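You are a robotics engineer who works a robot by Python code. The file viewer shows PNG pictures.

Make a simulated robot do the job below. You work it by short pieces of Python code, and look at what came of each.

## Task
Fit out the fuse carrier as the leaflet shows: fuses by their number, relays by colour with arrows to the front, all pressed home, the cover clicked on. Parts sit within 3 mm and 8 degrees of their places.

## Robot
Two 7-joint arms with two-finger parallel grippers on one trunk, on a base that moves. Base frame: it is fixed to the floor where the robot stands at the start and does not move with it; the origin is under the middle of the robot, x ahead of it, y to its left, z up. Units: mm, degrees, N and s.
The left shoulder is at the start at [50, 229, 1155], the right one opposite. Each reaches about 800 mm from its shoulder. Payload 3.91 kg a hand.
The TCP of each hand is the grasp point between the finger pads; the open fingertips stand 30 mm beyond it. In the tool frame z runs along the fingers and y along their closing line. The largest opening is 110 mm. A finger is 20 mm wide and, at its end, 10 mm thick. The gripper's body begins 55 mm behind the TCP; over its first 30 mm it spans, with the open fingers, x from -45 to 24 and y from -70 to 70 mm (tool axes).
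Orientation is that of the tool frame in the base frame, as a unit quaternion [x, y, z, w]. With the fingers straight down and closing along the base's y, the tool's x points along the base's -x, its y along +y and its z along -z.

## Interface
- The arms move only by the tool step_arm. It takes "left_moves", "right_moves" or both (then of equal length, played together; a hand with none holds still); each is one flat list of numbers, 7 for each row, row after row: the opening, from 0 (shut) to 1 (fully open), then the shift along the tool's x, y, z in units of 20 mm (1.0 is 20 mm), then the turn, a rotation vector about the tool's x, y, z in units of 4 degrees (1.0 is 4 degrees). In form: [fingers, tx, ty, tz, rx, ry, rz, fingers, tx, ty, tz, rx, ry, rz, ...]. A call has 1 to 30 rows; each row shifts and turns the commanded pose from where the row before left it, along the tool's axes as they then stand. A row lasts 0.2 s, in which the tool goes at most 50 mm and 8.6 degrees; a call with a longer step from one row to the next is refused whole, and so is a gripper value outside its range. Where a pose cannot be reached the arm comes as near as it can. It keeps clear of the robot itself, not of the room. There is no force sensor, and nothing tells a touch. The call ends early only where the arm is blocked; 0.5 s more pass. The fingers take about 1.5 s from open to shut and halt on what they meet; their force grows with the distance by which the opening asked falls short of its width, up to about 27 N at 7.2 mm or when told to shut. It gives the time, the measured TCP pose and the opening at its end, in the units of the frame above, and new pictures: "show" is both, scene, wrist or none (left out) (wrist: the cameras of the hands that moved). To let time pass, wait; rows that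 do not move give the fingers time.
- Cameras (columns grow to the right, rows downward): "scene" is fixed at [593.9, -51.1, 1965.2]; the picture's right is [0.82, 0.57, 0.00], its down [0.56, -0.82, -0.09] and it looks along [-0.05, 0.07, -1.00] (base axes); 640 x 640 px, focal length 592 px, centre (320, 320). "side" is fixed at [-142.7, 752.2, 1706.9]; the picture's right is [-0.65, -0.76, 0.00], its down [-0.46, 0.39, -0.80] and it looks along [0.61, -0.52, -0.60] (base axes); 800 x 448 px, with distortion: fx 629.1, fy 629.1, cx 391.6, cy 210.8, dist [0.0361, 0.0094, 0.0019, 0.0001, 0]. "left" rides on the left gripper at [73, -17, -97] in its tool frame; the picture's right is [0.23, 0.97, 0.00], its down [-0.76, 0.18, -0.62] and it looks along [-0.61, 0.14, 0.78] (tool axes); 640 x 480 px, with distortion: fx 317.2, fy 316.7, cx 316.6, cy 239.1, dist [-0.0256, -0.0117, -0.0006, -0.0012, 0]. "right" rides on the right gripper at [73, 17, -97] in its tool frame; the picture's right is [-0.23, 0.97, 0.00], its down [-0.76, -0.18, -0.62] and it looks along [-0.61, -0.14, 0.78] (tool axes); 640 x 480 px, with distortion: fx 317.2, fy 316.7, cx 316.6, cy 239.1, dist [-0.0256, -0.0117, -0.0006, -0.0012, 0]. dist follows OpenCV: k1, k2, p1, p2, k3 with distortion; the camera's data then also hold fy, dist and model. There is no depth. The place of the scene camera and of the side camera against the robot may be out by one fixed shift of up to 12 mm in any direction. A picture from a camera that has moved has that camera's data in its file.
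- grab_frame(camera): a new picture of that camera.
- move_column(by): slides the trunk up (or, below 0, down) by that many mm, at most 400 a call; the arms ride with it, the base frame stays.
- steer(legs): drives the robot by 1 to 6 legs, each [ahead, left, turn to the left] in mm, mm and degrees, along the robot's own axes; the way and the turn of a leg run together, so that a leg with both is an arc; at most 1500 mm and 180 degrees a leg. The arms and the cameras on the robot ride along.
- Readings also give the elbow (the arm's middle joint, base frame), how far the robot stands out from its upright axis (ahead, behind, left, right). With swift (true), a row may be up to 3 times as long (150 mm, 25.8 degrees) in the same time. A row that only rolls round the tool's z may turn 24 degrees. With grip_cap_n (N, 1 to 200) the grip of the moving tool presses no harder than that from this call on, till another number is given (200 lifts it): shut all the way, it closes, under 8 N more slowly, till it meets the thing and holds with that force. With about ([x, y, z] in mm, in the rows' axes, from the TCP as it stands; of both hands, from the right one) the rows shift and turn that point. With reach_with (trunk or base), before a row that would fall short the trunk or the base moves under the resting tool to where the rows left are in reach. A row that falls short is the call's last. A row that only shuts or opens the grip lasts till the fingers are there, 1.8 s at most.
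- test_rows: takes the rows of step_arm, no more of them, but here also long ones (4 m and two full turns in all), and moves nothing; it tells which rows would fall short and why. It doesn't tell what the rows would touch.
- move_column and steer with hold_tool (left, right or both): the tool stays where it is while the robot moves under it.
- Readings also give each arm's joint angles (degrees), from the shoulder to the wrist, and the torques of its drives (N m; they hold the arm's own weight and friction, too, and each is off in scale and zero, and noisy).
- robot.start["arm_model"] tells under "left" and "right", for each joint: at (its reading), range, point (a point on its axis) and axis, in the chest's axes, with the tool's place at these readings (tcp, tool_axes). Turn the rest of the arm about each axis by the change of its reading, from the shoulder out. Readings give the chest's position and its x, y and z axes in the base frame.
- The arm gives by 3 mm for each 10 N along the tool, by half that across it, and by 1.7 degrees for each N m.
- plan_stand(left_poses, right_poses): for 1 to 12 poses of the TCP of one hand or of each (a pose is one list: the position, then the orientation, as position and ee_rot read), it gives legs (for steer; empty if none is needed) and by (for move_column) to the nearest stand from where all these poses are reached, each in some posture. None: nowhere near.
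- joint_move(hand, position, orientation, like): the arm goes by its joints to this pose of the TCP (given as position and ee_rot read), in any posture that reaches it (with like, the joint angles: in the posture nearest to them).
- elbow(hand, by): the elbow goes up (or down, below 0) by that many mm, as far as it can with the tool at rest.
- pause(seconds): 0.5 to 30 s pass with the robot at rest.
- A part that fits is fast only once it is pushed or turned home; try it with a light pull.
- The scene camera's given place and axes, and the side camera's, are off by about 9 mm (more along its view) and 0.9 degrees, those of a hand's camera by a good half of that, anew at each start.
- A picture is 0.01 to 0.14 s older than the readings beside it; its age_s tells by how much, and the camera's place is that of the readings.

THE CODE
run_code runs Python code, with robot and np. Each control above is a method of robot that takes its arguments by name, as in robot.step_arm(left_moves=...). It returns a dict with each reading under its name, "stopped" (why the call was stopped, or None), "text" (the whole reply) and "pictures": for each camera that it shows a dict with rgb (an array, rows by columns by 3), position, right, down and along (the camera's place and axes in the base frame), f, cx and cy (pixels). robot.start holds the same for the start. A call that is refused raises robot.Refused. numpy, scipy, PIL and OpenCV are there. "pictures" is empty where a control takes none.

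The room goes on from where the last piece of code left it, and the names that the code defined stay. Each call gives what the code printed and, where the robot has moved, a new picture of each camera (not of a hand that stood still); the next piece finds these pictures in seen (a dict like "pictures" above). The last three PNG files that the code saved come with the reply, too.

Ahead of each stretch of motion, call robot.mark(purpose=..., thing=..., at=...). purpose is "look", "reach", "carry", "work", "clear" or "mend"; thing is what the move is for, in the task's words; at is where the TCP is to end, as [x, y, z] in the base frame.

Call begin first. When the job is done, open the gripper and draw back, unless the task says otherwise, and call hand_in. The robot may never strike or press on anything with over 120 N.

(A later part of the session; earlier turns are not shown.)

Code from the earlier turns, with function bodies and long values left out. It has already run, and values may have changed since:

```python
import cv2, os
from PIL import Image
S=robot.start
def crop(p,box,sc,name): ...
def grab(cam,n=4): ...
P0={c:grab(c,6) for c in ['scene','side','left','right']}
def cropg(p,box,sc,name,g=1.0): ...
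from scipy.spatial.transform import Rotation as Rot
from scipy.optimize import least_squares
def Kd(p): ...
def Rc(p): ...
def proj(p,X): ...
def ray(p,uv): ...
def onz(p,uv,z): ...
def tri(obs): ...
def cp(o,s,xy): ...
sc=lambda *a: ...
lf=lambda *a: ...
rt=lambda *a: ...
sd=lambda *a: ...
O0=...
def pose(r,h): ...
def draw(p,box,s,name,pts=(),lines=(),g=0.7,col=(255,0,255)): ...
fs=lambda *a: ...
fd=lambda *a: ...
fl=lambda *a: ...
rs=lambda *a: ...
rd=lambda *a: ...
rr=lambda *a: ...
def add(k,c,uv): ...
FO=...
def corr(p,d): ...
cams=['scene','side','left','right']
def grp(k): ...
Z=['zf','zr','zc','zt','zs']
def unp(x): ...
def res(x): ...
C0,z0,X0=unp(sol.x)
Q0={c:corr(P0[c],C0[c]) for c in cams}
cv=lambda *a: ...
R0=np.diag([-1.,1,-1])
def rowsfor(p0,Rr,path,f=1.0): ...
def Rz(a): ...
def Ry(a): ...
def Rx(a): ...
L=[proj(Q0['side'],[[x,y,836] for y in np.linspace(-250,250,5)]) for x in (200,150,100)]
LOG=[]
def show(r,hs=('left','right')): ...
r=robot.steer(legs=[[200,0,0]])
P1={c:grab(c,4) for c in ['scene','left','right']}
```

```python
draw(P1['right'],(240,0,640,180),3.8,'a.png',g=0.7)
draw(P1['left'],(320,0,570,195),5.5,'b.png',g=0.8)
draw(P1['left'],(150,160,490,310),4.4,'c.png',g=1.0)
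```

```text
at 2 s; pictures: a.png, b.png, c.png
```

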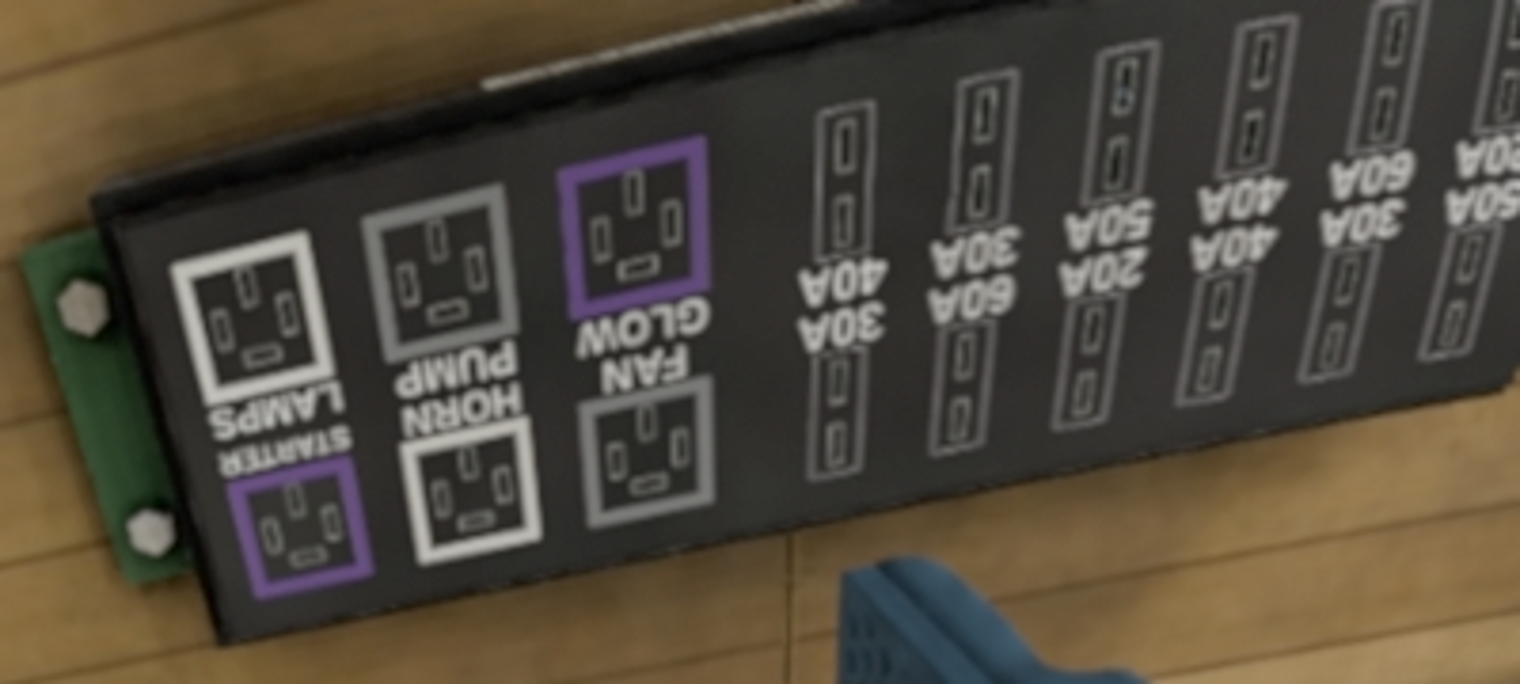

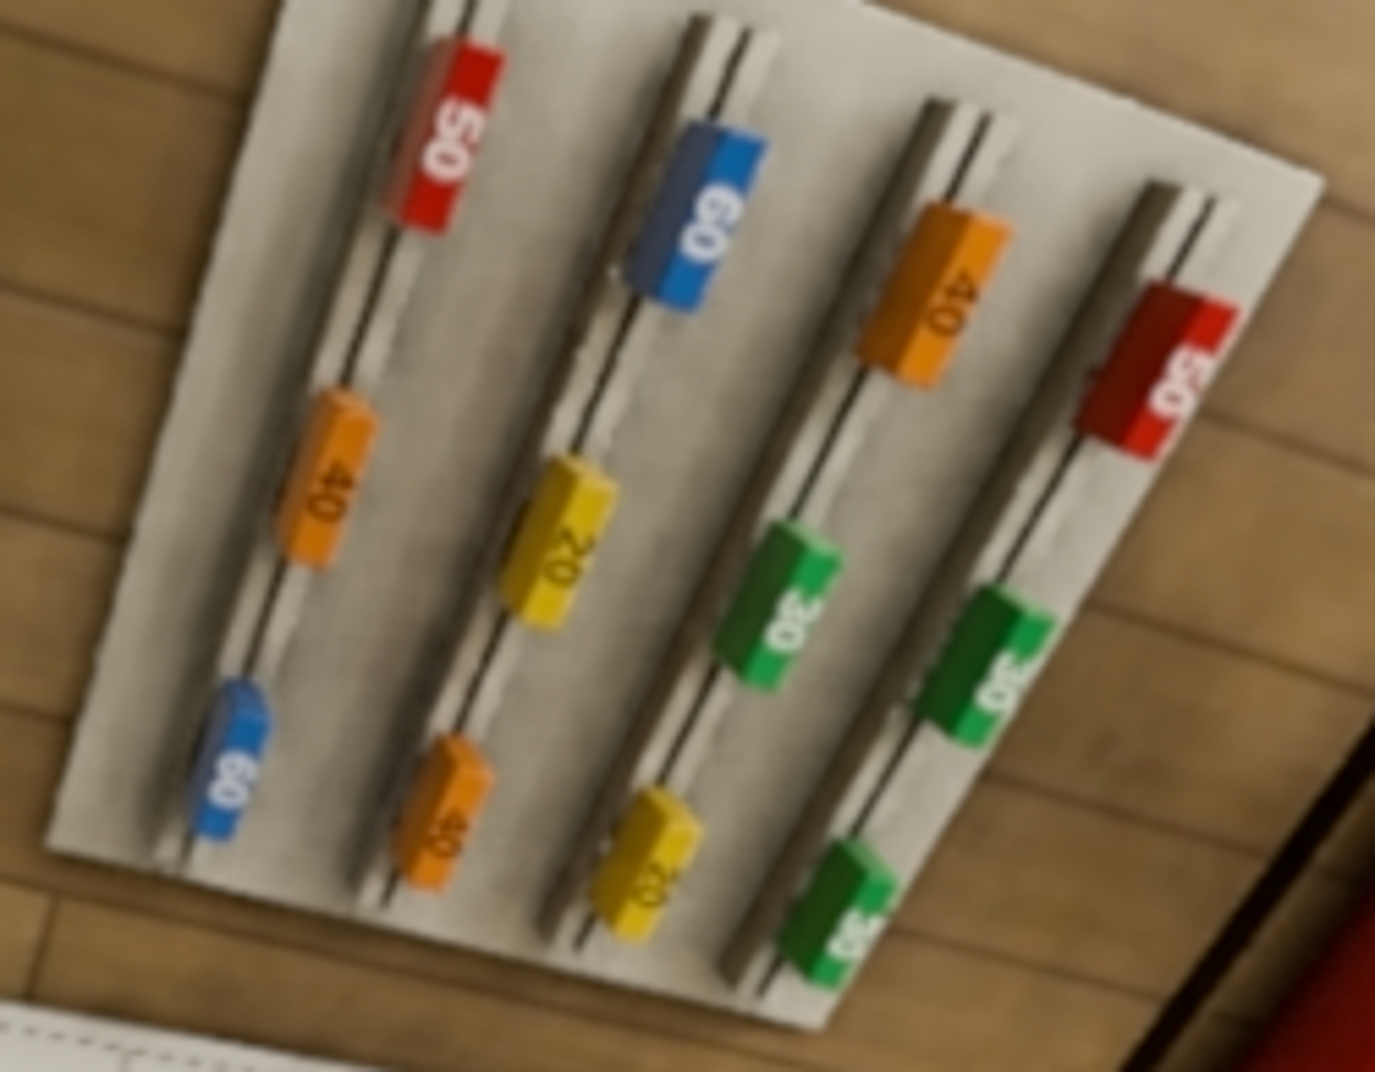

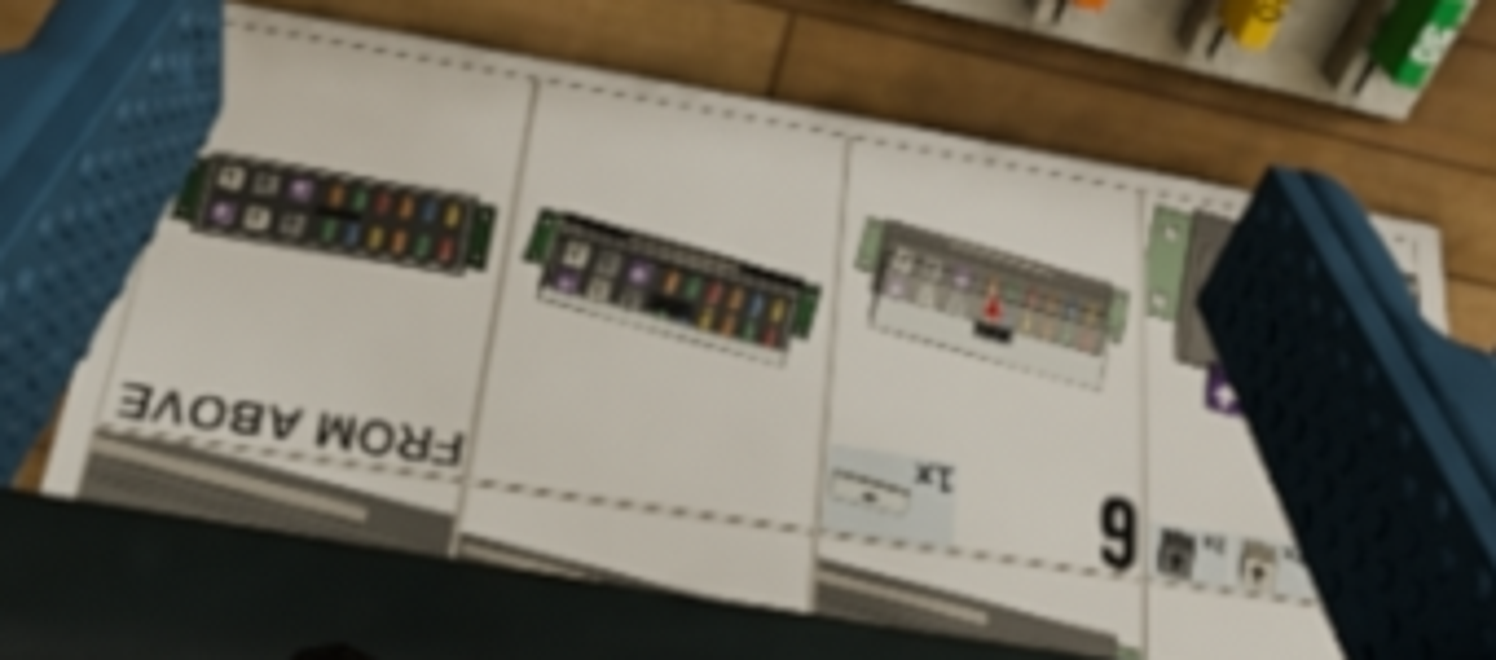

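```python
draw(P1['right'],(45,75,245,260),6,'a.png',g=0.9)
draw(P1['right'],(370,170,520,325),7,'b.png',g=0.8)
draw(P1['left'],(0,0,310,260),4.4,'c.png',g=0.7)
```

```text
at 2 s; pictures: a.png, b.png, c.png
```

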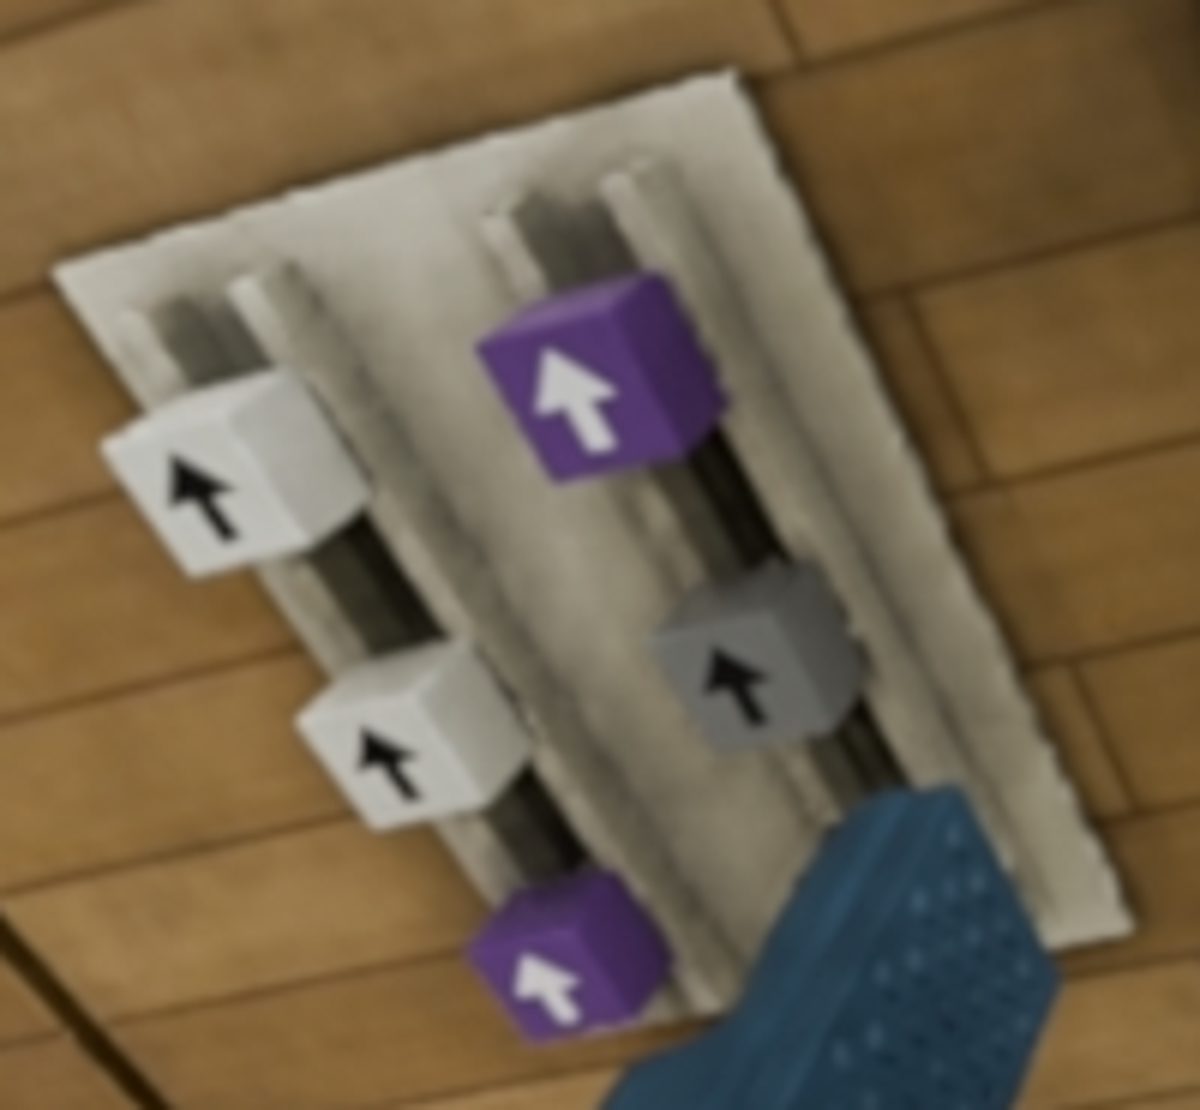

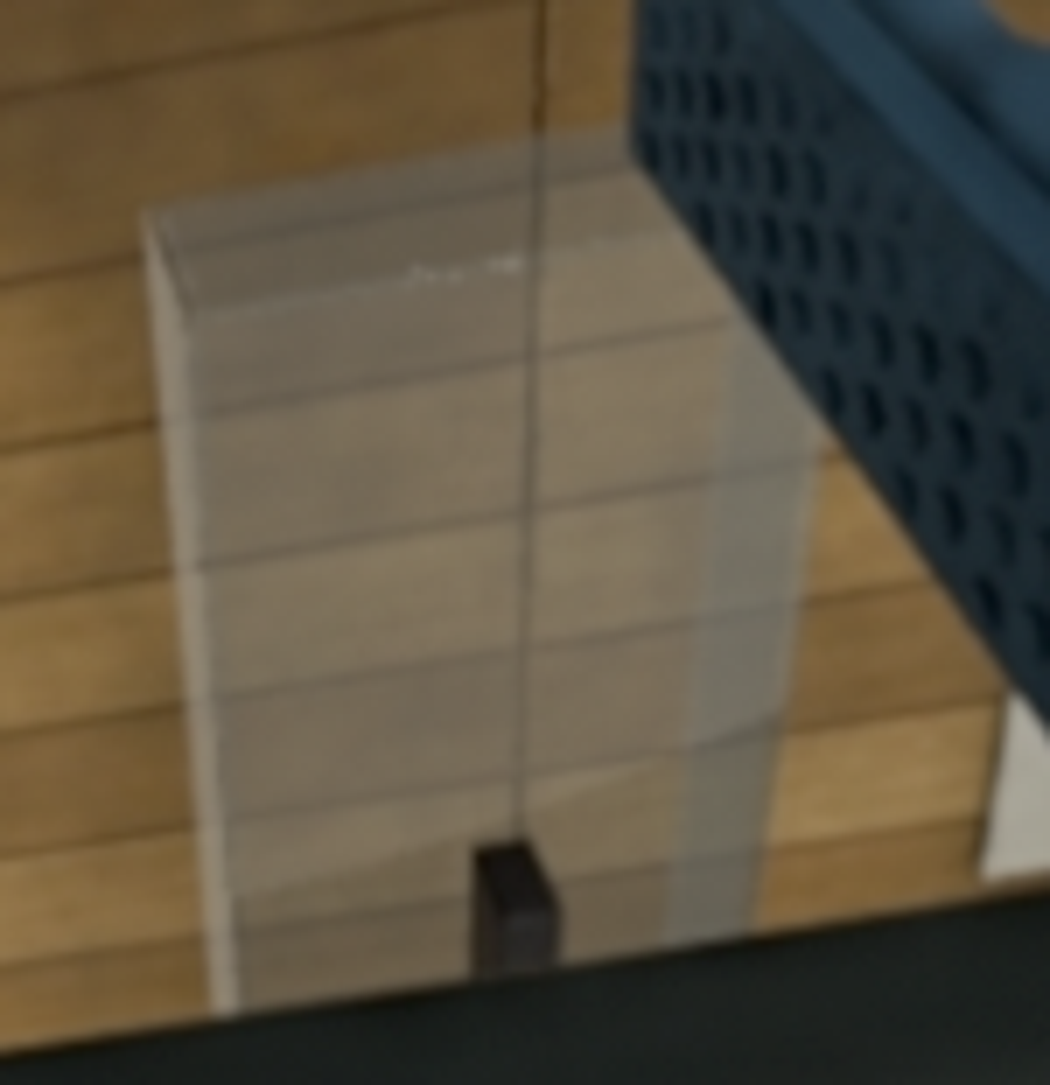

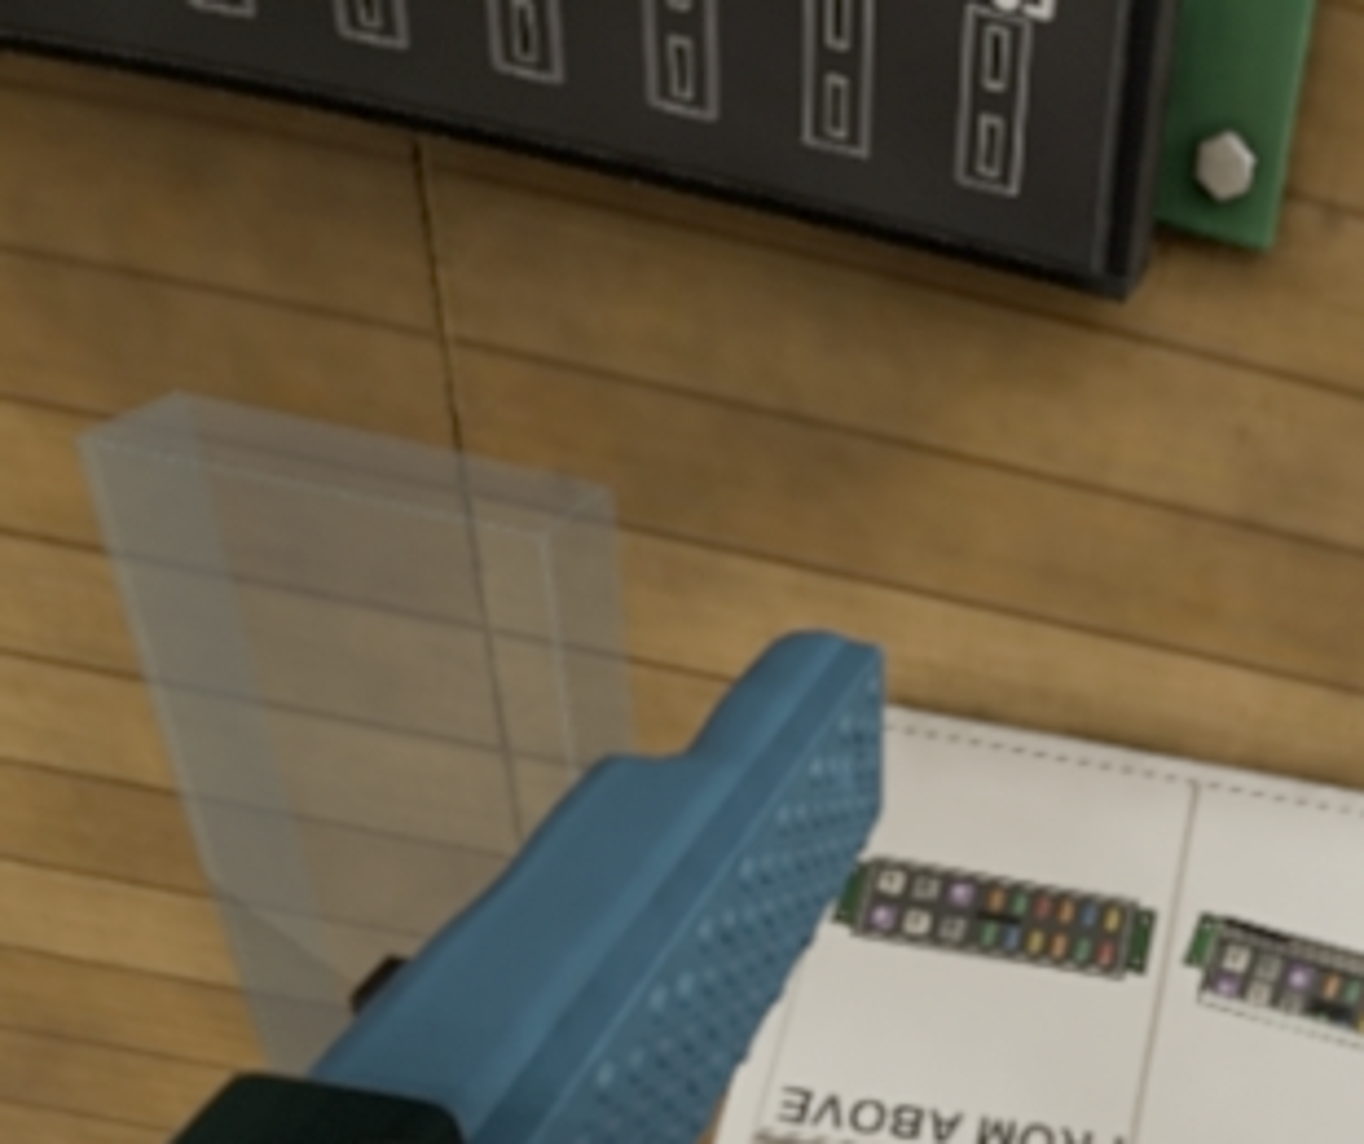

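```python
V={}
for c in cams: V[c+'0']=dict(cam=c,p=P0[c],obs={k:o[c] for k,o in O0.items() if c in o})
a=lambda *x:cp((240,0),3.8,x); b=lambda *x:cp((45,75),6,x)
V['right1']=dict(cam='right',p=P1['right'],obs=dict(R2F=a(255,322),R1F=a(443,276),R0F=a(636,231),R2B=a(302,531),R1B=a(472,493),R0B=a(648,455),sRF=a(82,307),sRB=a(150,533),
  S5F=a(844,183),S5B=a(837,413),S4F=a(982,152),S4B=a(962,386),S3F=a(1121,121),S3B=a(1088,359),S2F=a(1256,95),S2B=a(1213,335),S1F=a(1389,70),S1B=a(1339,312),S0B=a(1461,290),
  r00=b(575,401),r01=b(735,688),r10=b(203,500),r11=b(388,765),r12=b(547,989),uNL=b(735,70),uNR=b(51,271),uFL=b(1133,931)))
a=lambda *x:cp((320,0),5.5,x); b=lambda *x:cp((0,0),4.4,x)
V['left1']=dict(cam='left',p=P1['left'],obs=dict(f00=a(454,140),f01=a(333,493),f02=a(230,782),f10=a(713,224),f11=a(570,556),f12=a(447,832),f20=a(954,305),f21=a(795,621),f22=a(657,882),f30=a(1183,382),f31=a(1007,683),f32=a(858,932),tNL=a(1326,180),tFL=a(823,1029),tFR=a(46,848),sLB=b(1224,165),S0B=b(992,104),S1B=b(837,64),S2B=b(680,24)))
V['left0']['obs'].update(S0F=lf(876,412),S0B=lf(866,564),S5F=lf(305,291),S5B=lf(344,459),S4F=lf(422,316),S4B=lf(448,480),S3F=lf(539,341))
V['right0']['obs'].update(S5F=rt(665,335),S5B=rt(660,465),S4B=rt(757,449),S0F=rt(1199,240))
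V['scene0']['obs'].update(S0F=sc(677,191),S0B=sc(809,279),S1F=sc(627,262),S1B=sc(756,351),S2F=sc(574,333),S2B=sc(705,422),S3F=sc(523,403),S3B=sc(653,493),S4F=sc(472,474),S4B=sc(603,566),S5F=sc(419,545),S5B=sc(552,639))
def grp(k): return {'f':'zf','r':'zr','R':'zc','S':'zc','t':'zt','u':'zt','s':'zs'}[k[0]]
ks=sorted({k for v in V.values() for k in v['obs']})
hv=[n for n in V if V[n]['cam'] in('left','right')]
def pert(p,d):
    R=Rot.from_rotvec(np.radians(d[3:6])).as_matrix()@Rc(p); q=dict(p); q['position']=p['position']+d[:3]; q['right'],q['down'],q['along']=R.T; return q
def unp(x):
    C={c:x[6*i:6*i+6] for i,c in enumerate(cams)}; z=dict(zip(Z,x[24:29]))
    X={k:np.r_[x[29+2*i:31+2*i],z[grp(k)]] for i,k in enumerate(ks)}
    o=29+2*len(ks); D={n:x[o+6*i:o+6*i+6] for i,n in enumerate(hv)}
    return C,z,X,D
def viewcam(n,C,D):
    p=V[n]['p']
    if n in D: p=pert(p,D[n])
    return corr(p,C[V[n]['cam']])
def res(x):
    C,z,X,D=unp(x); r=[]
    for n,v in V.items():
        q=viewcam(n,C,D); kk=list(v['obs'])
        r+=list(((proj(q,[X[k] for k in kk])-np.array([v['obs'][k] for k in kk]))/0.35).ravel())
    for h in FO:
        for r_,PP,n in((S,P0,h+'0'),(LOG[0],P1,h+'1')):
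            t,R=pose(r_,h); q=corr(PP[h],C[h])
            for Xt,uv in FO[h]: r+=list((proj(q,R@Xt+t)[0]-uv)/1.8)
    for n in D: r+=list(D[n]/[.6,.6,.6,.1,.1,.1])
    for c in cams:
        s=[10,10,14,.7,.7,.7] if c in('scene','side') else [4,4,6,.45,.45,.45]
        r+=list(C[c]/s)
    return np.array(r)
x0=np.r_[np.concatenate([C0[c] for c in cams]),[z0[k] for k in Z],np.concatenate([onz(Q0['scene'],V['scene0']['obs'][k],z0[grp(k)])[0,:2] for k in ks]),np.zeros(6*len(hv))]
sol=least_squares(res,x0); C1,z1,X1,D1=unp(sol.x)
cov=np.linalg.inv(sol.jac.T@sol.jac)
print(np.sqrt(np.mean(sol.fun**2)),C1,z1,D1,np.sqrt(np.diag(cov))[:31],sep='\n')
for k in ks: print(k,X1[k])
def rect(q,xr,yr,z,s=4):
    xs=np.arange(xr[1],xr[0],-1/s); ys=np.arange(yr[1],yr[0],-1/s)
    XX,YY=np.meshgrid(xs,ys,indexing='ij'); uv=proj(q,np.c_[XX.ravel(),YY.ravel(),np.full(XX.size,z)]).astype(np.float32)
    return cv2.remap(q['rgb'],uv[:,0].reshape(XX.shape),uv[:,1].reshape(XX.shape),cv2.INTER_CUBIC)
ims=[rect(viewcam(n,C1,D1),(480,610),(-190,200),z1['zc']) for n in('right1','left0','scene0')]
Image.fromarray((255*(np.vstack(ims)/255.)**.7).astype(np.uint8)).save('a.png')
```

```text
0.7003829148351571
{'scene': array([-0.78,  1.26, 17.28,  0.48,  0.28, -0.32]), 'side': array([ 4.18, -1.62, -1.46,  0.37,  0.44,  0.41]), 'left': array([-3.95,  0.53, -2.07, -0.53,  0.02, -0.06]), 'right': array([-6.26, -0.84,  8.66,  0.62, -0.07,  0.19])}
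{'zf': np.float64(879.2376613078965), 'zr': np.float64(883.4126161684238), 'zc': np.float64(892.6602434499054), 'zt': np.float64(841.3569989053074), 'zs': np.float64(850.902028680969)}
{'left0': array([-0.55, -0.13,  0.5 ,  0.09, -0.03, -0.01]), 'right0': array([ 0.42,  0.29, -0.01, -0.03, -0.  ,  0.05]), 'right1': array([-0.1 , -0.34,  0.24,  0.06,  0.  , -0.09]), 'left1': array([ 0.25,  0.2 , -0.71, -0.07,  0.04,  0.01])}
[3.77 3.45 1.95 0.19 0.21 0.11 3.13 3.42 2.99 0.15 0.14 0.11 0.49 0.5  0.67 0.15 0.14 0.11 0.43 0.47 0.61 0.15 0.12 0.11 1.12 1.13 1.04 1.19 1.25 0.84 0.6 ]
R0B [572.64 -49.62 892.66]
R0F [518.29 -48.82 892.66]
R1B [572.11 -96.67 892.66]
R1F [517.76 -95.67 892.66]
R2B [ 571.63 -143.56  892.66]
R2F [ 517.38 -142.78  892.66]
S0B [575.57 159.64 892.66]
S0F [520.57 160.51 892.66]
S1B [575.13 127.49 892.66]
S1F [519.75 127.92 892.66]
S2B [574.6   95.47 892.66]
S2F [519.58  95.81 892.66]
S3B [573.86  63.61 892.66]
S3F [519.47  64.53 892.66]
S4B [573.89  31.62 892.66]
S4F [519.28  32.31 892.66]
S5B [573.72  -0.11 892.66]
S5F [518.84   0.15 892.66]
f00 [540.12 321.83 879.24]
f01 [600.33 321.11 879.24]
f02 [660.22 319.9  879.24]
f10 [540.76 371.7  879.24]
f11 [600.39 370.92 879.24]
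f12 [660.23 369.59 879.24]
f20 [541.42 421.44 879.24]
f21 [600.94 420.87 879.24]
f22 [660.47 419.81 879.24]
f30 [541.68 471.35 879.24]
f31 [601.5  470.68 879.24]
f32 [660.81 470.01 879.24]
r00 [ 531.75 -333.22  883.41]
r01 [ 591.59 -334.23  883.41]
r02 [ 651.75 -334.78  883.41]
r10 [ 530.77 -412.87  883.41]
r11 [ 590.54 -413.87  883.41]
r12 [ 650.59 -414.66  883.41]
sLB [580.79 205.46 850.9 ]
sLF [514.4  206.11 850.9 ]
sRB [ 576.48 -192.6   850.9 ]
sRF [ 510.25 -191.44  850.9 ]
tFL [700.72 499.27 841.36]
tFR [699.24 290.27 841.36]
tNL [502.01 501.87 841.36]
tNR [499.9  292.31 841.36]
uFL [ 692.7  -300.55  841.36]
uFR [ 690.78 -449.96  841.36]
uNL [ 492.34 -296.27  841.36]
uNR [ 490.86 -447.98  841.36]
at 2 s; pictures: a.png
```

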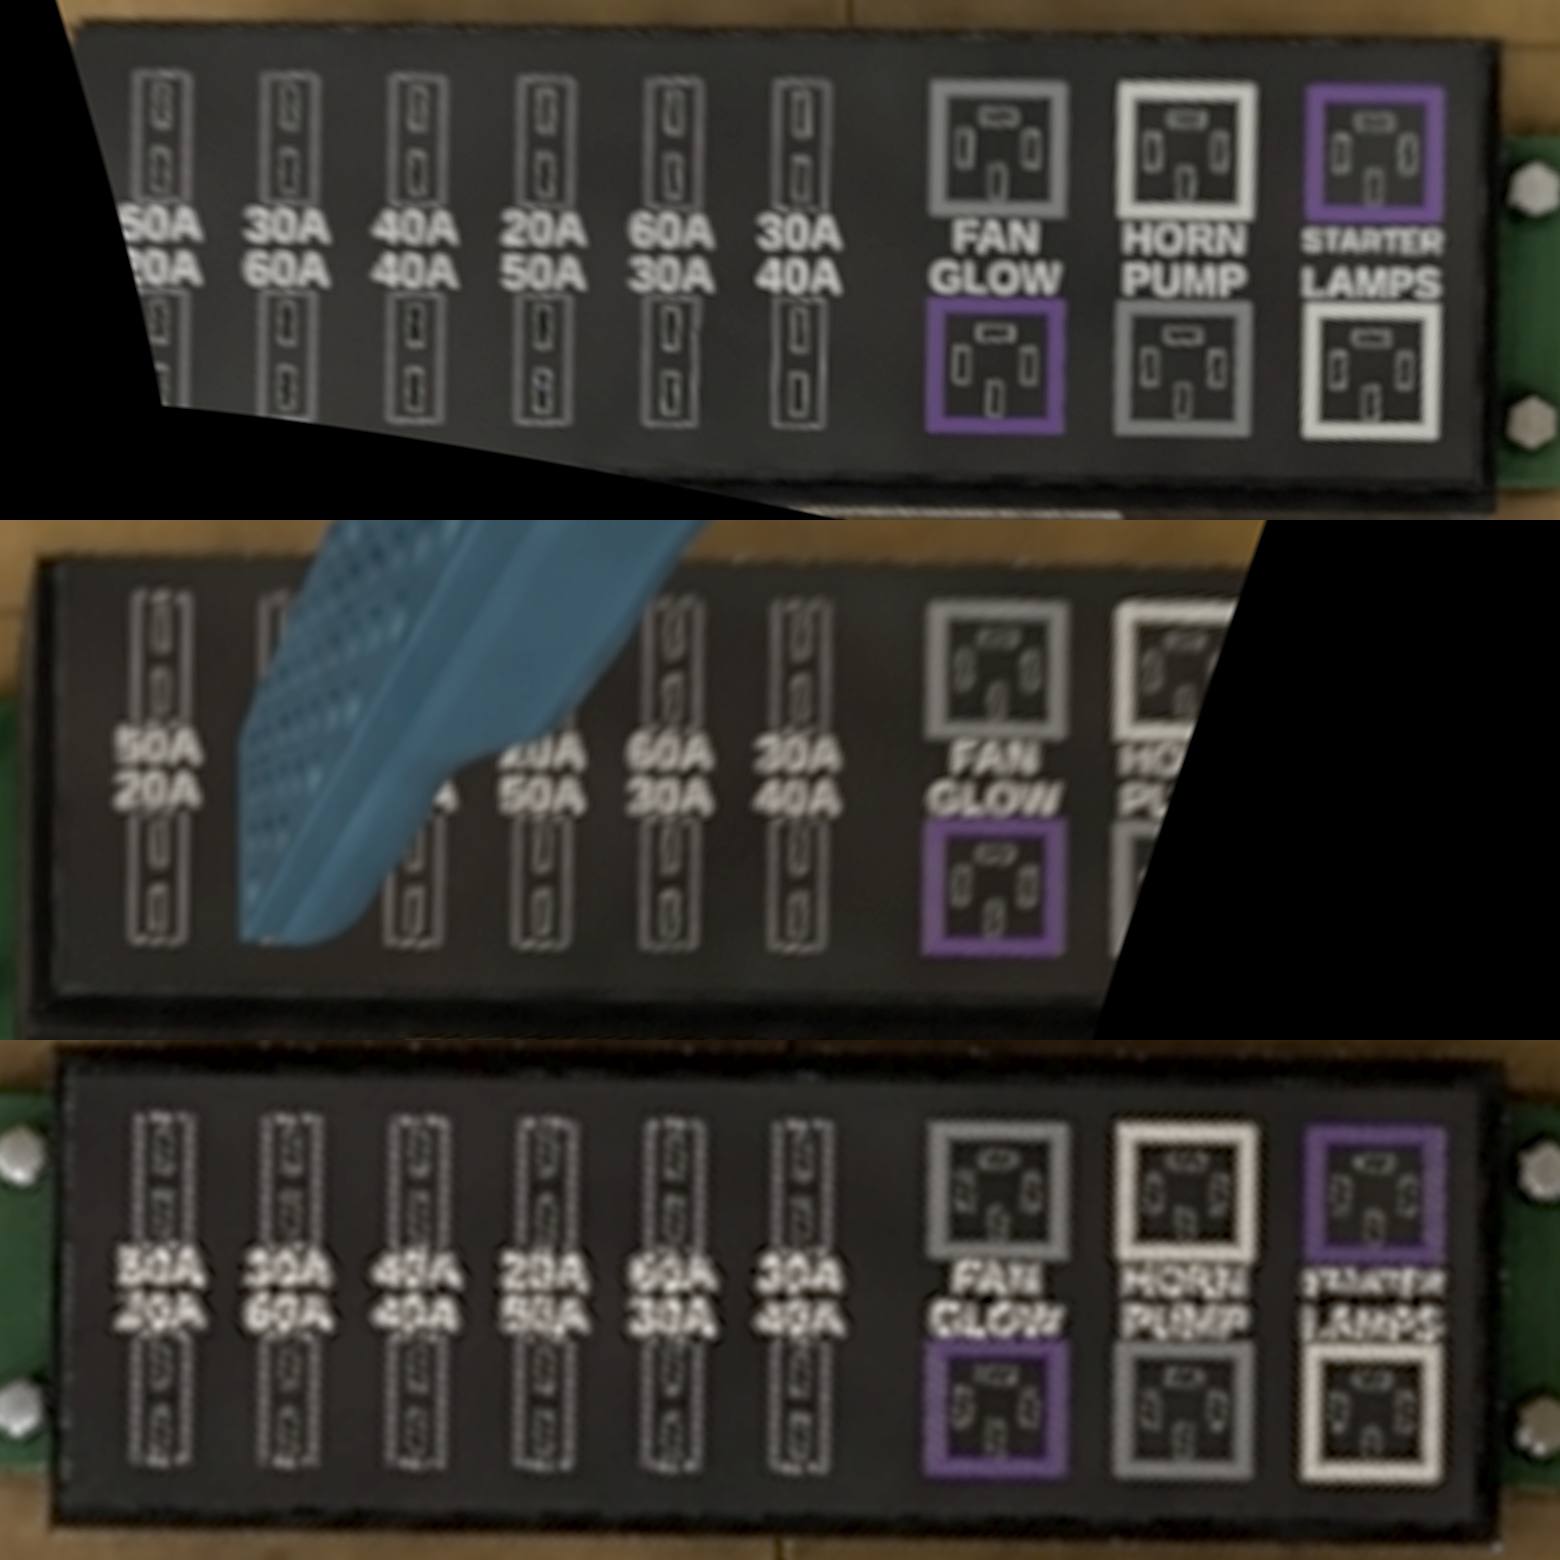

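```python
from scipy.spatial.transform import Slerp
CMD={h:dict(p=pose(LOG[0],h)[0],R=R0.copy(),f=1.0) for h in('left','right')}
CMD['right']['R']=Rot.from_quat([0,1,-0.001,-0.0005]).as_matrix()
HIST=[]
def rounded(pts,rad):
    pts=[np.array(p,float) for p in pts]; out=[pts[0]]
    for i in range(1,len(pts)-1):
        a,b,c=pts[i-1:i+2]; la=np.linalg.norm(b-a); lc=np.linalg.norm(c-b)
        rr=rad[i-1] if hasattr(rad,'__len__') else rad
        ra,rc=(rr if hasattr(rr,'__len__') else (rr,rr))
        ra=min(ra,la*(1 if i==1 else .5)); rc=min(rc,lc*(1 if i==len(pts)-2 else .5))
        p0=b+(a-b)/la*ra; p1=b+(c-b)/lc*rc
        for t in np.linspace(0,1,16): out.append((1-t)**2*p0+2*t*(1-t)*b+t*t*p1)
    out.append(pts[-1]); return np.array(out)
def timed(path,vmax=220,acc=450,vs=None,n=None,ang=0):
    # samples (0.2 s apart) along a polyline with a smooth speed profile; vs: (length, speed) slow zones at start and end
    d=np.r_[0,np.cumsum(np.linalg.norm(np.diff(path,axis=0),axis=1))]; L=max(d[-1],1e-6)
    s=np.linspace(0,L,600); v=np.minimum.reduce([np.full_like(s,vmax),np.sqrt(2*acc*s+100),np.sqrt(2*acc*(L-s)+100)])
    if vs:
        (l0,v0),(l1,v1)=vs
        v=np.minimum(v,np.sqrt(v0**2+2*acc*np.maximum(s-l0,0))); v=np.minimum(v,np.sqrt(v1**2+2*acc*np.maximum(L-s-l1,0)))
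    t=np.r_[0,np.cumsum(np.diff(s)/(0.5*(v[1:]+v[:-1])))]
    N=n or max(1,int(np.ceil(t[-1]/0.2)),int(np.ceil(ang/5.5)))
    si=np.interp(np.linspace(0,t[-1],N+1)[1:],t,s)
    return np.stack([np.interp(si,d,path[:,i]) for i in range(3)],1),si/L
def plan(h,pts,R=None,gap=None,rad=25,start=None,rot=(0,1),**kw):
    c=start or CMD[h]; R1=c['R'] if R is None else R
    ang=np.degrees(Rot.from_matrix(c['R'].T@R1).magnitude())
    P,u=timed(rounded([c['p']]+list(pts),rad),ang=ang/(rot[1]-rot[0]),**kw)
    sl=Slerp([0,1],Rot.from_matrix([c['R'],R1])); tt=np.linspace(0,1,len(P)+1)[1:]
    w=np.clip((tt-rot[0])/(rot[1]-rot[0]),0,1); w=w*w*(3-2*w)
    f=c['f'] if gap is None else gap/110
    return [dict(p=P[i],R=sl(w[i]).as_matrix(),f=f) for i in range(len(P))]
def hold(h,gap=None,n=1,start=None):
    c=start or CMD[h]; return [dict(p=c['p'].copy(),R=c['R'],f=c['f'] if gap is None else gap/110) for i in range(n)]
def torows(h,seq):
    c=CMD[h]; rows=[]
    for s in seq:
        rows+=[s['f']]+list(c['R'].T@(s['p']-c['p'])/20)+list(np.degrees(Rot.from_matrix(c['R'].T@s['R']).as_rotvec())/4); c=s
    return [float(a) for a in rows]
def run(left=None,right=None,quiet=False,**kw):
    sq={h:s for h,s in(('left',left),('right',right)) if s}
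    n=max(len(s) for s in sq.values())
    for h in sq: sq[h]=sq[h]+[sq[h][-1]]*(n-len(sq[h]))
    r=robot.step_arm(**{h+'_moves':torows(h,s) for h,s in sq.items()},**kw)
    for h,s in sq.items(): CMD[h]=dict(p=s[-1]['p'].copy(),R=s[-1]['R'],f=s[-1]['f'])
    HIST.append(dict(r={k:v for k,v in r.items() if k!='pictures'},cmd={h:dict(CMD[h]) for h in CMD}))
    if not quiet or r['stopped']:
      for h in sq:
        t,R=pose(r,h)
        print(f"t={r['clock']} n={n} {h} cmd",CMD[h]['p'],'err',t-CMD[h]['p'],'rot',np.degrees(Rot.from_matrix(R@CMD[h]['R'].T).as_rotvec()),'gap',r[h+'_finger_gap'],'T',r[h+'_joint torques'],r['stopped'] or '')
    if r['stopped']: print(r['text']); raise RuntimeError('stopped')
    return r
def snap(h,name,n=3):
    p=grab(h,n); c=CMD[h]
    V[name]=dict(cam=h,p=p,obs={},cmd=dict(c),r=HIST[-1]['r'])
    print(name,'cam in cmd frame',(p['position']-c['p'])@c['R'],'cam in reading',(p['position']-pose(HIST[-1]['r'],h)[0])@pose(HIST[-1]['r'],h)[1])
    return p
RW=Rz(-0.7)@R0
tl=X1['f10']+[0,0,42]; tr=X1['r00']+[0,0,75]
sl=plan('left',[tl+[0,0,70],tl],R=RW,gap=24,rad=60)
sr=plan('right',[tr+[0,0,60],tr],R=RW,gap=44,rad=55)
print(len(sl),len(sr),robot.test_rows(left_moves=torows('left',sl))['text'],robot.test_rows(right_moves=torows('right',sr))['text'])
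robot.mark(purpose='reach',thing='blue 60 A fuse',at=[float(a) for a in tl])
r=run(left=sl,right=sr); show(r)
pL=snap('left','left2'); pR=snap('right','right2')
draw(pL,(160,40,520,320),4,'a.png',pts=proj(corr(pL,C1['left']),[X1[k] for k in X1 if k[0]=='f']),g=.8)
draw(pR,(130,20,490,300),4,'b.png',pts=proj(corr(pR,C1['right']),[X1[k] for k in X1 if k[0]=='r']),g=.8)
```

```text
9 9 every row is in reach every row is in reach
t=4.1 n=9 left cmd [540.76 371.7  921.24] err [ 0.64 -0.5   0.76] rot [0.   0.   0.13] gap 23.5 T [7.43, 1.31, 5.24, 0.66, -0.02, -0.02, -0.13] 
t=4.1 n=9 right cmd [ 531.75 -333.22  958.41] err [ 1.15 -1.28 -0.21] rot [-0.   -0.11  0.13] gap 43.9 T [6.47, 2.15, 6.37, 0.45, -0.06, -0.23, 0.07] 
t 4.1 stopped None
left [541.4 371.2 922. ] rot [ 0.    0.   -0.57] gap 23.5 J [82.8, 85.5, -91.4, 122.6, -95.1, 83.0, -143.1] T [7.43, 1.31, 5.24, 0.66, -0.02, -0.02, -0.13]
right [ 532.9 -334.5  958.2] rot [ 0.   -0.11 -0.57] gap 43.9 J [81.3, 82.5, -82.6, 127.9, -91.6, 89.7, -134.2] T [6.47, 2.15, 6.37, 0.45, -0.06, -0.23, 0.07]
base [195.0, 0.1, -0.2] chest [198.2, -0.5, 1156.4]
left2 cam in cmd frame [ 73.95 -17.8  -98.76] cam in reading [ 74.63 -17.15 -98.  ]
right2 cam in cmd frame [ 73.24  15.13 -96.39] cam in reading [ 74.18  16.56 -96.75]
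at 4 s; pictures: scene, right, left, side, a.png, b.png
```

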